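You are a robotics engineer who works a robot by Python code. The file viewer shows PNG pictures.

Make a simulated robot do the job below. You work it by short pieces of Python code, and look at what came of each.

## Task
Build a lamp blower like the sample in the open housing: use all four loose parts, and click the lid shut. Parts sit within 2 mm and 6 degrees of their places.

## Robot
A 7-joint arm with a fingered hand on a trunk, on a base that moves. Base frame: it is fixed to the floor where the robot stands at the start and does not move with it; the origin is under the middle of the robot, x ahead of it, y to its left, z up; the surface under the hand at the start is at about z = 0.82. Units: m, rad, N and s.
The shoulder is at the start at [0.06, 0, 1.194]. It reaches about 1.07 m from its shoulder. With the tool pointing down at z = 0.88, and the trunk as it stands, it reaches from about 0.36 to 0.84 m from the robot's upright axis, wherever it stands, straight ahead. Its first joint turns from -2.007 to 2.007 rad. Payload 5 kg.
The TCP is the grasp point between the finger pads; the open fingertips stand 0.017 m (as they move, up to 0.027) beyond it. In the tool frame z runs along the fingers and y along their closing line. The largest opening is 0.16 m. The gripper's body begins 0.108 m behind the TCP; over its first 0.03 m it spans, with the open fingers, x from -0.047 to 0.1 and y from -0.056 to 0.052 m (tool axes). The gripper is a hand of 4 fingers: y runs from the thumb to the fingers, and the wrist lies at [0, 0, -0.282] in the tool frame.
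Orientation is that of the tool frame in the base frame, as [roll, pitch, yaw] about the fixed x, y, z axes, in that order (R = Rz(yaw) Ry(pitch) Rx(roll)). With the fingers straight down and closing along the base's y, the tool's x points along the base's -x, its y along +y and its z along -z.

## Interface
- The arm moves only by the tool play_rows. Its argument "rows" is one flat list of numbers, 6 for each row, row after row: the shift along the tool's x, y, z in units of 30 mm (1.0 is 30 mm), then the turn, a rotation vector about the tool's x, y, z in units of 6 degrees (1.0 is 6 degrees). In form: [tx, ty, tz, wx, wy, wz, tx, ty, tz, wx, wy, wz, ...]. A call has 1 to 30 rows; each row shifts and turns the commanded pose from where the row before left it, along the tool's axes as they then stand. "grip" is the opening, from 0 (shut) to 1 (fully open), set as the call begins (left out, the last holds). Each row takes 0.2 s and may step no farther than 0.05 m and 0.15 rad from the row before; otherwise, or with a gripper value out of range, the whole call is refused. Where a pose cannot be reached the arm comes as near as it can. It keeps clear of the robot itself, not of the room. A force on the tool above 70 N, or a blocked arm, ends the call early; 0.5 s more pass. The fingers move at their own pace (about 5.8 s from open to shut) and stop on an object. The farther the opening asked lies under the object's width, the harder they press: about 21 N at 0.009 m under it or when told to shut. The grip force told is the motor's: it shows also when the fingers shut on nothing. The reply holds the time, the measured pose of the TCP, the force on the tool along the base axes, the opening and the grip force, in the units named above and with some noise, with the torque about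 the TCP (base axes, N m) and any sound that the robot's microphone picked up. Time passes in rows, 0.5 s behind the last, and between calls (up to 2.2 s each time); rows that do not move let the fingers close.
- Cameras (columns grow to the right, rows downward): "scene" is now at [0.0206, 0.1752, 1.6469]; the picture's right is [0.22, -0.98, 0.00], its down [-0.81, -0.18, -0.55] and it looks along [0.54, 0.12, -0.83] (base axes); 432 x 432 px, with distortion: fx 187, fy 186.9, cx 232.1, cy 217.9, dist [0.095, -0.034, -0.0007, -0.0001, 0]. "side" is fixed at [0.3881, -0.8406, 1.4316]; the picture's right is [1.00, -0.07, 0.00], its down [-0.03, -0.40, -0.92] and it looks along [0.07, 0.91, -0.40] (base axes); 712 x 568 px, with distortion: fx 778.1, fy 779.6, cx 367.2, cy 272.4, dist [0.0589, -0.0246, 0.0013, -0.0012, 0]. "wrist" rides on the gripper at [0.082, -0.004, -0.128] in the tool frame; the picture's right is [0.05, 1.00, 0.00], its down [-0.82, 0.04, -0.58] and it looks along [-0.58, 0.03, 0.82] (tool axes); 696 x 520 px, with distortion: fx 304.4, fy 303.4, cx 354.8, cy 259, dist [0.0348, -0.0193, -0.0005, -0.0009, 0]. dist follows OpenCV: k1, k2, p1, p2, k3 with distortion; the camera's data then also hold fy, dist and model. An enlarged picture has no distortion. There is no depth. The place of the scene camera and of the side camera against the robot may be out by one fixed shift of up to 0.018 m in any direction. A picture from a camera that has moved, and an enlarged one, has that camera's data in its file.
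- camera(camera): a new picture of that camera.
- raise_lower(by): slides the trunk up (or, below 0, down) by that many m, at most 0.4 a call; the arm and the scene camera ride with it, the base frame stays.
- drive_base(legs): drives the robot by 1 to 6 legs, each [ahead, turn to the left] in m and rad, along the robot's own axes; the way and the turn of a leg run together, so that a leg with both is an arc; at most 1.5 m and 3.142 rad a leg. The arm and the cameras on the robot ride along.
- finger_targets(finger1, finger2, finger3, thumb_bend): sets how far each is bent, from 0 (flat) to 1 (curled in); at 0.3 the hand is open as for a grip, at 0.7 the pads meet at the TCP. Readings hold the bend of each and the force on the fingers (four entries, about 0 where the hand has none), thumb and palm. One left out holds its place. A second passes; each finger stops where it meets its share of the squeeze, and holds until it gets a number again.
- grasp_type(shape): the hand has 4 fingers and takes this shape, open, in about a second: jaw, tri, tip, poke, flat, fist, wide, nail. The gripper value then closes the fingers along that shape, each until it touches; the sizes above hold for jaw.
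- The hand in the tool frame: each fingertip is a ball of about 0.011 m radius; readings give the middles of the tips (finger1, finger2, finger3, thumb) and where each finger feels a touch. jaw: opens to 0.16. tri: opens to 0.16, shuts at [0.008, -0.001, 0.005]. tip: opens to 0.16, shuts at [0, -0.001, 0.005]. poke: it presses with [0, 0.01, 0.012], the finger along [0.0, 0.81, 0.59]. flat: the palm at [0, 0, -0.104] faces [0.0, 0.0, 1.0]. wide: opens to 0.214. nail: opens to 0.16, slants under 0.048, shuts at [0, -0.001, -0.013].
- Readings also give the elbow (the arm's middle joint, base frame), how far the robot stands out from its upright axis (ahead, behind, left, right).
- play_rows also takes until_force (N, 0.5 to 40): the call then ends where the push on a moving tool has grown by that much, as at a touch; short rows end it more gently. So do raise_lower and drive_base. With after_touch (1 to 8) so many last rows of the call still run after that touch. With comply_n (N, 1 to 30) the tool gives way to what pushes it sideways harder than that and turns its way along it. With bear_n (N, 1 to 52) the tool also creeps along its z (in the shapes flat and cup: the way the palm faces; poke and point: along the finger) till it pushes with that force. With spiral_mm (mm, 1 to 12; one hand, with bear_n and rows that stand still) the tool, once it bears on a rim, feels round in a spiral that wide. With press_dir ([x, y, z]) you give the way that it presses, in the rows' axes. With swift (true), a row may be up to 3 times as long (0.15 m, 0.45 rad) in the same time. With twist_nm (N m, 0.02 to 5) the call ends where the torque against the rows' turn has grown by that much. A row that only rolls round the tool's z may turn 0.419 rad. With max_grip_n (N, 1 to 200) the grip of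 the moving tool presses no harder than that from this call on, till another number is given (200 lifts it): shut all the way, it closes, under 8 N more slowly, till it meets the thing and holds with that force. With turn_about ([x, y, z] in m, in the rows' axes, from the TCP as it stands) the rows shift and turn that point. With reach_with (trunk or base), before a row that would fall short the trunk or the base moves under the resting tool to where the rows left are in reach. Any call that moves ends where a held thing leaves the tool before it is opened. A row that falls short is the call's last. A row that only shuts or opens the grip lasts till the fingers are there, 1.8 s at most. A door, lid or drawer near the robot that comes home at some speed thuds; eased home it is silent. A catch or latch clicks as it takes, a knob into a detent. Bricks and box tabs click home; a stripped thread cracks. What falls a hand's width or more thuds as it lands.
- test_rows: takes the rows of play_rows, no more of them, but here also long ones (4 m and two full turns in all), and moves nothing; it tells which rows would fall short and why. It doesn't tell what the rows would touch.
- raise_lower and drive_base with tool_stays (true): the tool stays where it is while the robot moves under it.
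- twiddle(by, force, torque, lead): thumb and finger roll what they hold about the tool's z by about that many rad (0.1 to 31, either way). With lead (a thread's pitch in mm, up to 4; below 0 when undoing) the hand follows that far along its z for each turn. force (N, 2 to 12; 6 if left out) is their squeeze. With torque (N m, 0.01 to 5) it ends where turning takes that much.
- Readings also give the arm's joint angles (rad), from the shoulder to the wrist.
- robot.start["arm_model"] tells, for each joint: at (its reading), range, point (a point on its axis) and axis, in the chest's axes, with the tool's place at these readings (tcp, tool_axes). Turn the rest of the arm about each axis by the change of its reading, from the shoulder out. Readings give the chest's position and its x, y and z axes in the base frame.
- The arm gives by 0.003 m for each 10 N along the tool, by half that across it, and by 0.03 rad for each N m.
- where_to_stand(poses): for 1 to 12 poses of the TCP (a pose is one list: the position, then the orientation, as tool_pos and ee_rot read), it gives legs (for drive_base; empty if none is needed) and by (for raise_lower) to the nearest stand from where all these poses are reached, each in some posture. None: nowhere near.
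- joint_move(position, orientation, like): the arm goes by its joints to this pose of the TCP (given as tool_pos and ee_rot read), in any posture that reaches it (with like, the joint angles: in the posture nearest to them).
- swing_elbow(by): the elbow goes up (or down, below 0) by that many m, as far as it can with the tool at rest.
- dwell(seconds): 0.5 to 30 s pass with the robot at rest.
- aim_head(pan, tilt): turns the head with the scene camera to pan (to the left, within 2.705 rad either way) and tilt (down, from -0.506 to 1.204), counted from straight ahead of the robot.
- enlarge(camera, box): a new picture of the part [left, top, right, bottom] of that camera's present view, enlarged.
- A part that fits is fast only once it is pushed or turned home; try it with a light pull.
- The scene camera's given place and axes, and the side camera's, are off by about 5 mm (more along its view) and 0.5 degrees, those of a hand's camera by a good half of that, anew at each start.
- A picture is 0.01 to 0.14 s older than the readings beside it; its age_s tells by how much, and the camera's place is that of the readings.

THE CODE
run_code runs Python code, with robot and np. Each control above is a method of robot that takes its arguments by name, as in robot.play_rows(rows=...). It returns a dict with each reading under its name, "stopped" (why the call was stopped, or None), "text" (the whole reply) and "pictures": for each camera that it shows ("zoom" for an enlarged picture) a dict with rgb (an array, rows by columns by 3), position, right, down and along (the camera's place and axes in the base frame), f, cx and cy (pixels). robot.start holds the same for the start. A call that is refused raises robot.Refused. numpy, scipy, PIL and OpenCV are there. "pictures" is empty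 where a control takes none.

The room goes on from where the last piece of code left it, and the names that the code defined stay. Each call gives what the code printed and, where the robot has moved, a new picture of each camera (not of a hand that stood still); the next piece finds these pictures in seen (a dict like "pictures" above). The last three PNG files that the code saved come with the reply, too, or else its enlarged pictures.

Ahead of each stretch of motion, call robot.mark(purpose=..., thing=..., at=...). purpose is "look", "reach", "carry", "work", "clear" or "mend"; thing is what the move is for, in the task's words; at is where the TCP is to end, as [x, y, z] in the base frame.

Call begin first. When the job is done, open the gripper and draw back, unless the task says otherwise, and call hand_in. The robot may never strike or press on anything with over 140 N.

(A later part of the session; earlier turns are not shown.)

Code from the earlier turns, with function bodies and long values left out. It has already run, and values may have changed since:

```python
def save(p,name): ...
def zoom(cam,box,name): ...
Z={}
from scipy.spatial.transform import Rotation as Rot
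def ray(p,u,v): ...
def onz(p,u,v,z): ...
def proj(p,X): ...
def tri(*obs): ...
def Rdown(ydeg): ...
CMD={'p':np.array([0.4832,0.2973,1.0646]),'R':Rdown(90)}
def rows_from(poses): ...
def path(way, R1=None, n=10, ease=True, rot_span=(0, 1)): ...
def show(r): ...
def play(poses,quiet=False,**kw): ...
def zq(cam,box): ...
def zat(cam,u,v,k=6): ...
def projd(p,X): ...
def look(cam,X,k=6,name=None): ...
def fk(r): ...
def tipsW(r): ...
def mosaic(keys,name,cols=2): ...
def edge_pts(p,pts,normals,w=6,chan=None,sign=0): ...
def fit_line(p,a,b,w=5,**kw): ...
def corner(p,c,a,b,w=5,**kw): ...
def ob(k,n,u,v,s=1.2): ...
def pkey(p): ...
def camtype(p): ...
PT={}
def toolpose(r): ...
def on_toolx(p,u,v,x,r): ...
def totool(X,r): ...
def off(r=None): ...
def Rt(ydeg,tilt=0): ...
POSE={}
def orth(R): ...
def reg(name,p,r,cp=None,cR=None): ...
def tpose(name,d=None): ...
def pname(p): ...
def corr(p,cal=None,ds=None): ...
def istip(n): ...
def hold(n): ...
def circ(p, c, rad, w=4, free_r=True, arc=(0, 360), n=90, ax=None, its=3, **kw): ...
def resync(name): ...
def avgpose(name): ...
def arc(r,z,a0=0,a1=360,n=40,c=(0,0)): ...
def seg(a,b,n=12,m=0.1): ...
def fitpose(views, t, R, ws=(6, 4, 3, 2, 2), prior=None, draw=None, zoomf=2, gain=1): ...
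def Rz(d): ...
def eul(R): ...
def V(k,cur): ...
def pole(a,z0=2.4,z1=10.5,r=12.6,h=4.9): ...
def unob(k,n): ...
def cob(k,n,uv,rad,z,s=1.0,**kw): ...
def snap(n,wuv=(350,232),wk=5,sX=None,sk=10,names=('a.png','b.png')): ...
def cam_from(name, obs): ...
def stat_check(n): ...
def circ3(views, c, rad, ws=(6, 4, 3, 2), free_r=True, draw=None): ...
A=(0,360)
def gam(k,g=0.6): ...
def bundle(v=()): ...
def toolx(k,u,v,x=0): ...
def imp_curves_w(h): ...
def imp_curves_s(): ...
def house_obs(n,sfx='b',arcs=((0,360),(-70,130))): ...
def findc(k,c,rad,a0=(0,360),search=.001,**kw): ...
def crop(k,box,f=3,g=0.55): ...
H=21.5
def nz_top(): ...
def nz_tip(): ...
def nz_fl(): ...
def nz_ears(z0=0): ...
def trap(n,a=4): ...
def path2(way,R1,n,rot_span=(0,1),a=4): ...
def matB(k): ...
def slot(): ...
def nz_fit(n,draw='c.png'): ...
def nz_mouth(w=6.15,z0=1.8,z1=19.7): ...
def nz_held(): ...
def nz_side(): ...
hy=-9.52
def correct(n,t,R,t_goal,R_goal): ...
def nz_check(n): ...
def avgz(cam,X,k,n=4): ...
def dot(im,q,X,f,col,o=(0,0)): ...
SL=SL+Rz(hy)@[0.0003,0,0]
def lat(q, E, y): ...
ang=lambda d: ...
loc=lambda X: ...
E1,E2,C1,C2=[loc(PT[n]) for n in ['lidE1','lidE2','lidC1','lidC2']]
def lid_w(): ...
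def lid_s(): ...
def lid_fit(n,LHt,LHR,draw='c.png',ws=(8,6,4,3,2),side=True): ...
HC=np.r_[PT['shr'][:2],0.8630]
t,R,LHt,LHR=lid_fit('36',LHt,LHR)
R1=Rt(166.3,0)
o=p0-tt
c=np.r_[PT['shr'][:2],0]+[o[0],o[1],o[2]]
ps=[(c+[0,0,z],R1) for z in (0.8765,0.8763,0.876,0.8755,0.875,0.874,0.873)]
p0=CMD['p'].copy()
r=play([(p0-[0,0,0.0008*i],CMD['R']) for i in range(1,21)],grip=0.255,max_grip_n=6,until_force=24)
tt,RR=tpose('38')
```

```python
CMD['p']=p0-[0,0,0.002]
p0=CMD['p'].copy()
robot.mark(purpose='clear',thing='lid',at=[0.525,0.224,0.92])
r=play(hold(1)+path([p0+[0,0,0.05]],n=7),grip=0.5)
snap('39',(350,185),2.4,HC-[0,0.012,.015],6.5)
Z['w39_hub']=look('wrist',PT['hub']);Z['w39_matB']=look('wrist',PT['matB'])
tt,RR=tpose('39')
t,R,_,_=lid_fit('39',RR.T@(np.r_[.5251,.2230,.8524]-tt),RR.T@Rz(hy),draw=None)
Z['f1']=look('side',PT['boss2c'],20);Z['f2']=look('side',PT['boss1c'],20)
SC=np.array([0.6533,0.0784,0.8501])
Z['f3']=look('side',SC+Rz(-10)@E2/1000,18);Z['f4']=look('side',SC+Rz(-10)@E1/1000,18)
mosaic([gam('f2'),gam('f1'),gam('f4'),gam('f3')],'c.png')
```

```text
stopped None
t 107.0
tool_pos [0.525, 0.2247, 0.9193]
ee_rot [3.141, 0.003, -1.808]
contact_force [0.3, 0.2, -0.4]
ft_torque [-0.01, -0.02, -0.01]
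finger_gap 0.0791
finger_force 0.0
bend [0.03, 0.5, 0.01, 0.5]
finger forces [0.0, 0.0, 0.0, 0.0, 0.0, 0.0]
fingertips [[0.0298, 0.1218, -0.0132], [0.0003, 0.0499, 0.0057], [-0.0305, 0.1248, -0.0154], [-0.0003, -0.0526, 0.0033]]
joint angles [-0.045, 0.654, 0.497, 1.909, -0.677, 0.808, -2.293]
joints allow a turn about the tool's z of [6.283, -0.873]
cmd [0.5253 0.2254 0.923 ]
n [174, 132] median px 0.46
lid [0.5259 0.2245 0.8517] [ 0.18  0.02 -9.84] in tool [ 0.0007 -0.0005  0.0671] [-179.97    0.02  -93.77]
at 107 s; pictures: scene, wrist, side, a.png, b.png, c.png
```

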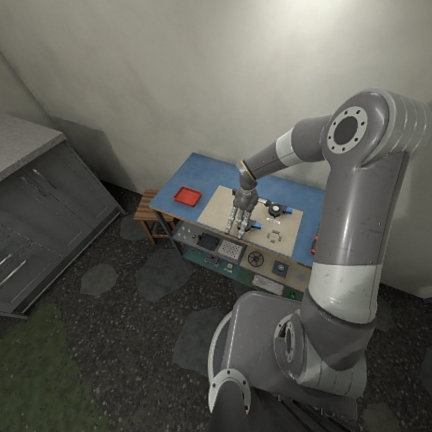

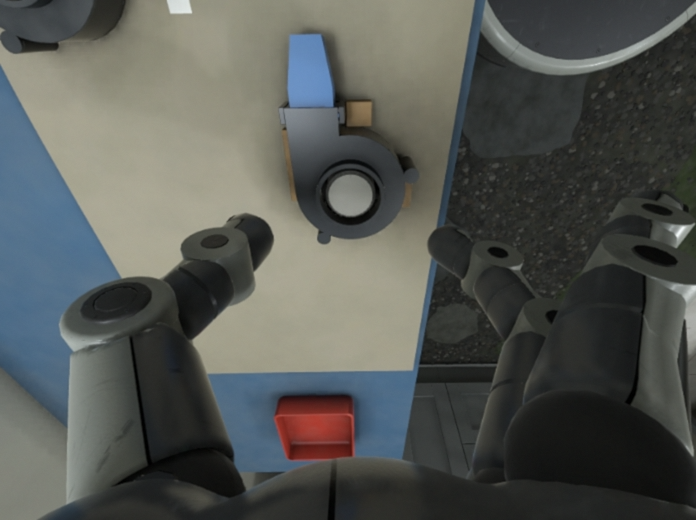

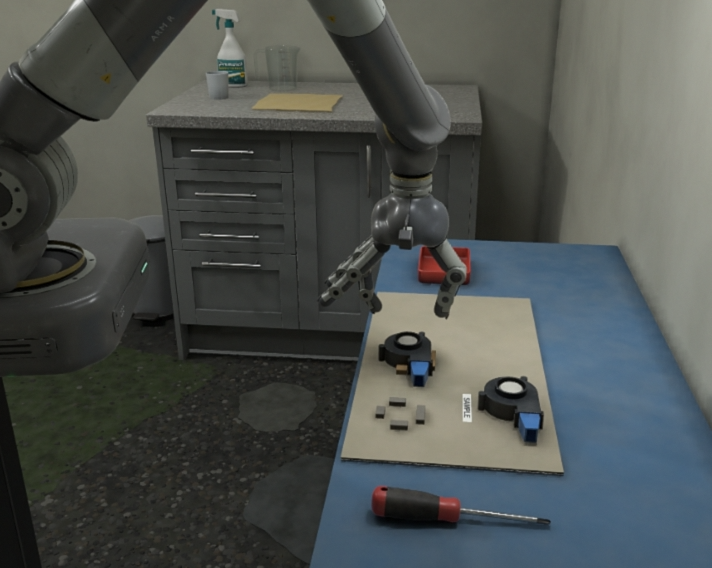

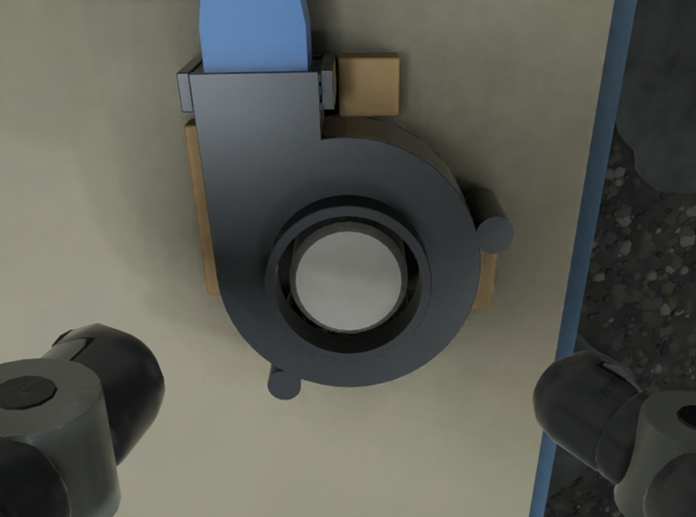

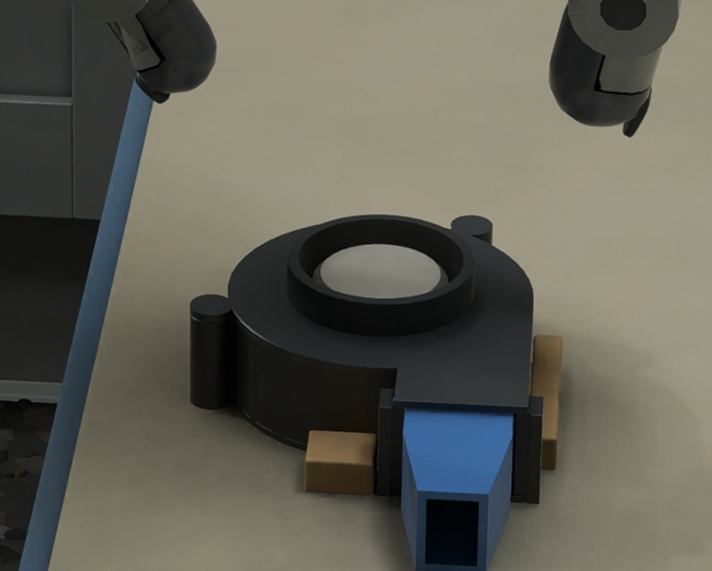

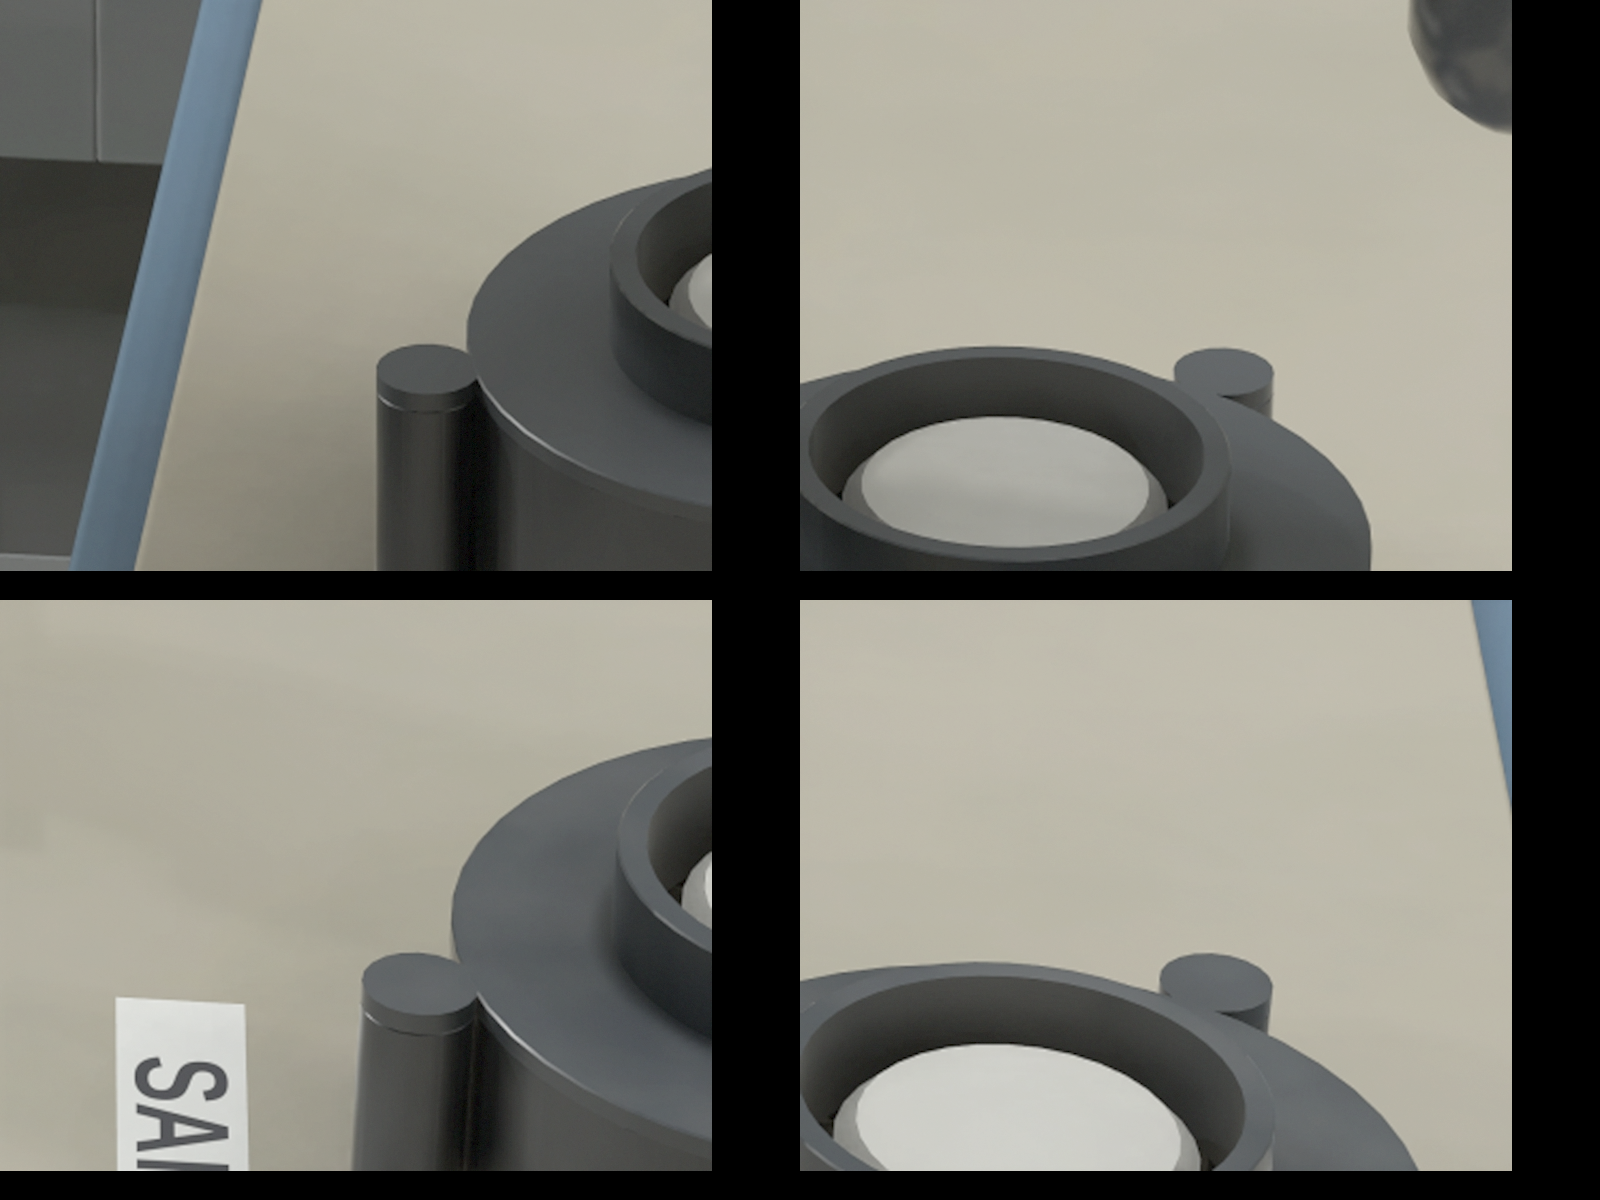

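```python
Z['w39n']=look('wrist',SL+Rz(hy)@[0,-.02,0],4.5);Z['s39n']=look('side',SL+Rz(hy)@[0,-.02,-.01],10)
top=[seg((-8,38.9,H),(8,38.9,H),16)]+[seg((s*12.55,7,H),(s*12.55,15,H)) for s in(-1,1)]+[seg((s*12.55,15.1,H),(s*8,38.9,H),20) for s in (-1,1)]
t,R=fitpose([V('w39n',top),V('s39n',top+nz_mouth()+nz_tip())],SL+[0.0004,0.0002,-0.0215],Rz(hy+180)@Rot.from_euler('x',-2,degrees=True).as_matrix(),ws=(6,4,3,2),draw='b.png')
print(Rz(hy).T@(t-SL)*1000,eul(Rz(hy+180).T@R))
p0=CMD['p'].copy()
robot.mark(purpose='clear',thing='lamp blower',at=[0.50,0.235,1.02])
r=play(path([p0+[0,0,0.05],[0.50,0.235,1.023]],n=14),grip=1.0)
z=zoom('side',[330,235,580,540],'a.png')
```

```text
n [65, 162] median px 0.66
[  1.3448   0.9891 -21.7996] [-2.57  0.94 -2.41]
stopped None
t 110.3
tool_pos [0.4983, 0.2335, 1.0194]
ee_rot [3.141, 0.003, -1.808]
contact_force [-0.2, -0.6, -0.8]
ft_torque [-0.01, 0.01, 0.01]
finger_gap 0.1588
finger_force 0.1
bend [0.02, 0.3, 0.01, 0.3]
finger forces [0.1, 0.1, 0.0, 0.0, 0.0, 0.0]
fingertips [[0.0298, 0.1218, -0.0132], [0.0005, 0.0899, 0.0056], [-0.0305, 0.1248, -0.0154], [0.0002, -0.0928, 0.004]]
joint angles [0.017, 0.445, 0.606, 1.937, -0.595, 1.004, -2.412]
joints allow a turn about the tool's z of [6.283, -0.873]
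cmd [0.5   0.235 1.023]
at 110 s; pictures: scene, wrist, side, b.png, a.png
```

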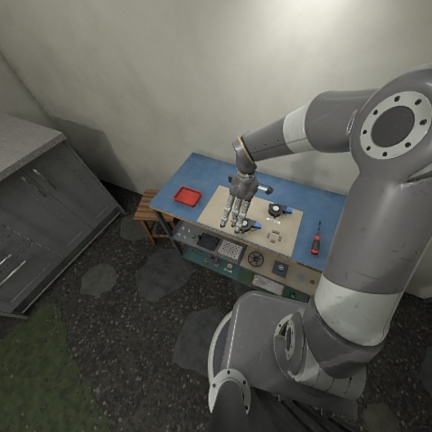

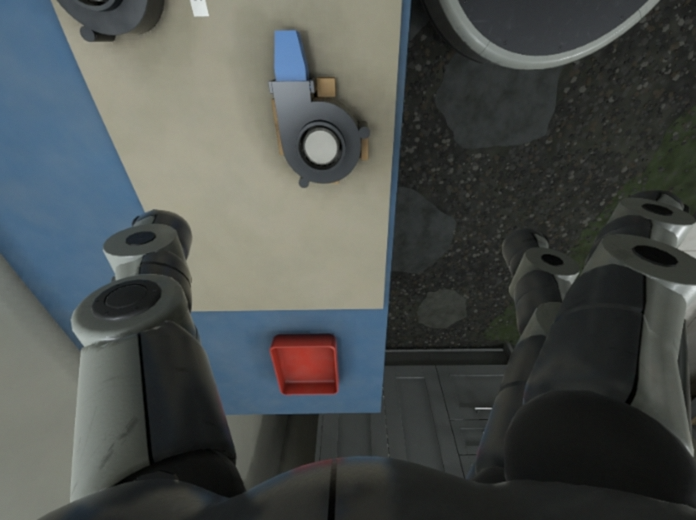

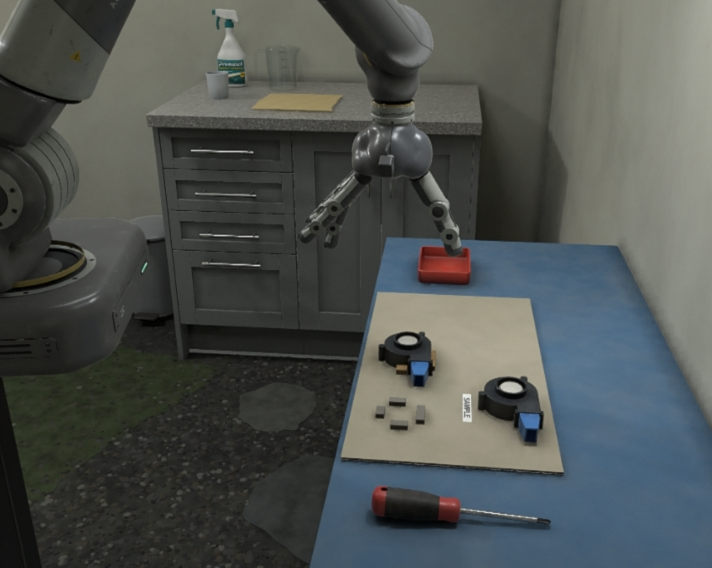

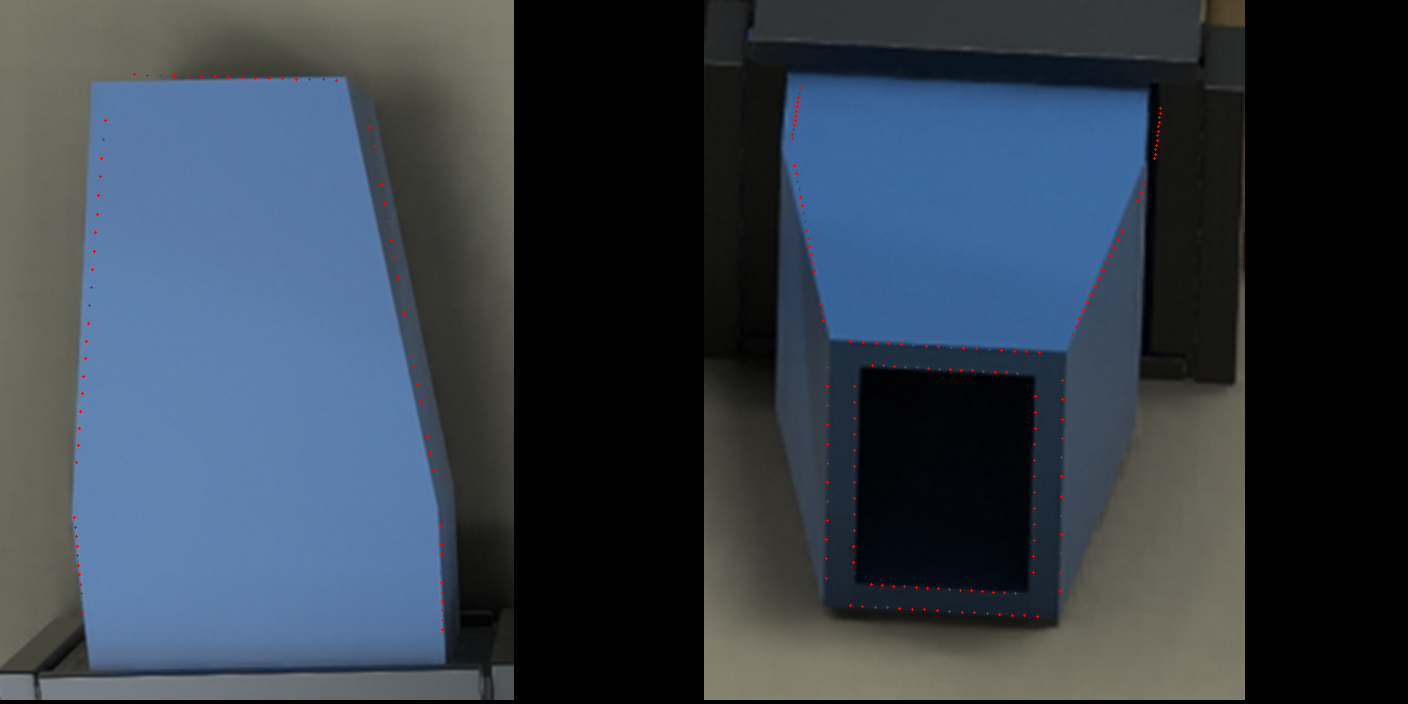

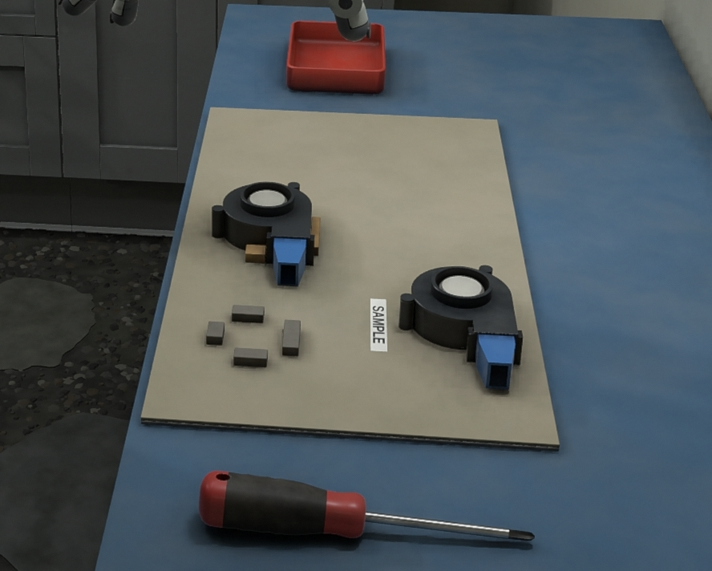

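```python
ts,Rs=fitpose([V('s39',lid_s())],[.5251,.2232,.8523],Rz(hy),ws=(5,3,2),prior=[.01,.01,.00005,.001,.001,.05])
tw,Rw=fitpose([V('w39',lid_w())],[.5259,.2245,.8523],Rz(hy),ws=(6,4,3,2),prior=[.01,.01,.00005,.001,.001,.05])
POSE['39']['d'][:2]+=(ts-tw)[:2]
S2=SL+np.r_[(ts-PT['shr'])[:2],0]-Rz(hy)@[0.0003,0,0]
t,R=fitpose([V('w39n',top),V('s39n',top+nz_mouth()+nz_tip())],S2+[0,0.0003,-0.0215],Rz(hy+180)@Rot.from_euler('x',-2,degrees=True).as_matrix(),ws=(8,6,4,3,2),draw='b.png')
print(ts,Rz(hy).T@(t-S2)*1000,eul(Rz(hy+180).T@R))
print(circ3([('w39_hub',A),('s39',(-20,190))],PT['hub'],.0145,ws=(8,5,3,2)))
```

```text
n [132] median px 0.27
n [174] median px 0.23
n [80, 172] median px 0.26
[0.5252 0.2234 0.8523] [ -0.3563   0.3219 -21.3208] [-2.43 -0.03 -0.31]
circle [0.525  0.2237 0.8573] r 14.49 px 0.01 [60, 60]
(array([0.525 , 0.2237, 0.8573]), np.float64(0.014489312892822157))
at 110 s; pictures: b.png
```

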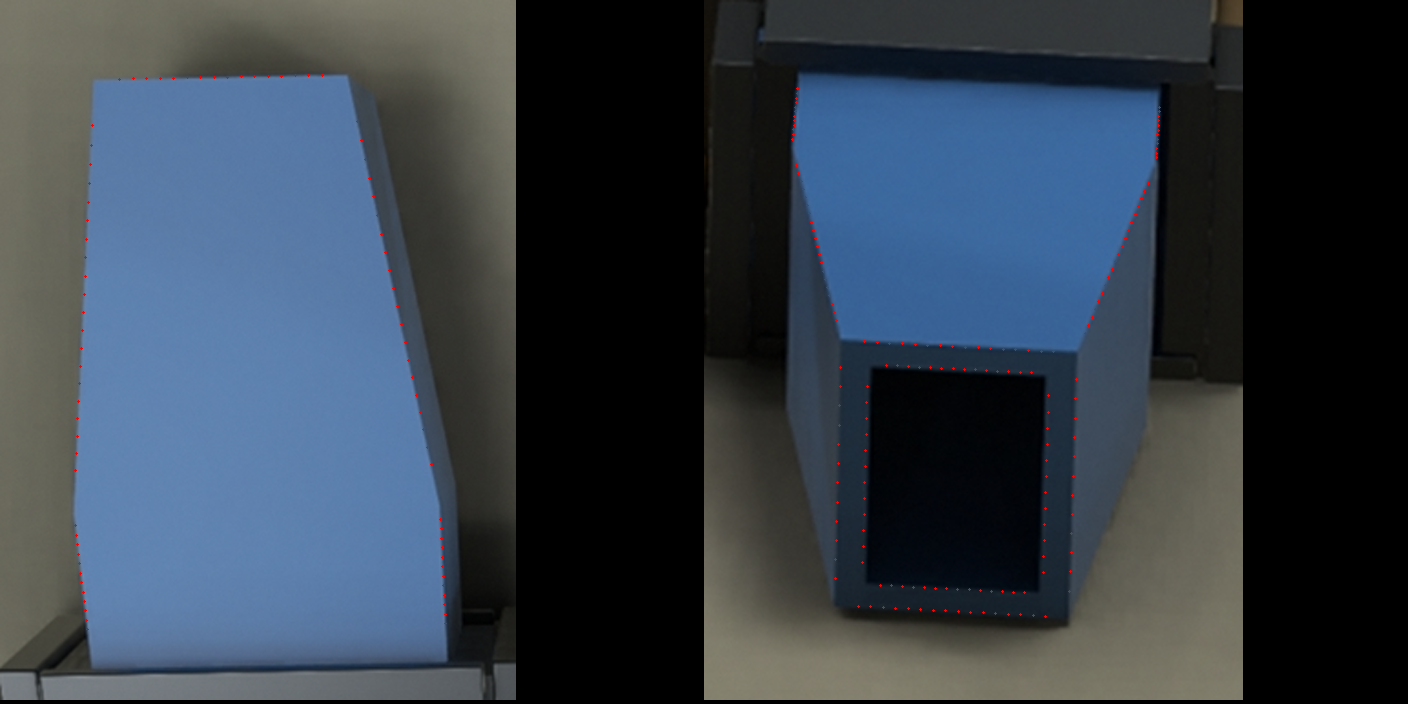

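Request:
hand_in()

```text
Handed in.
```

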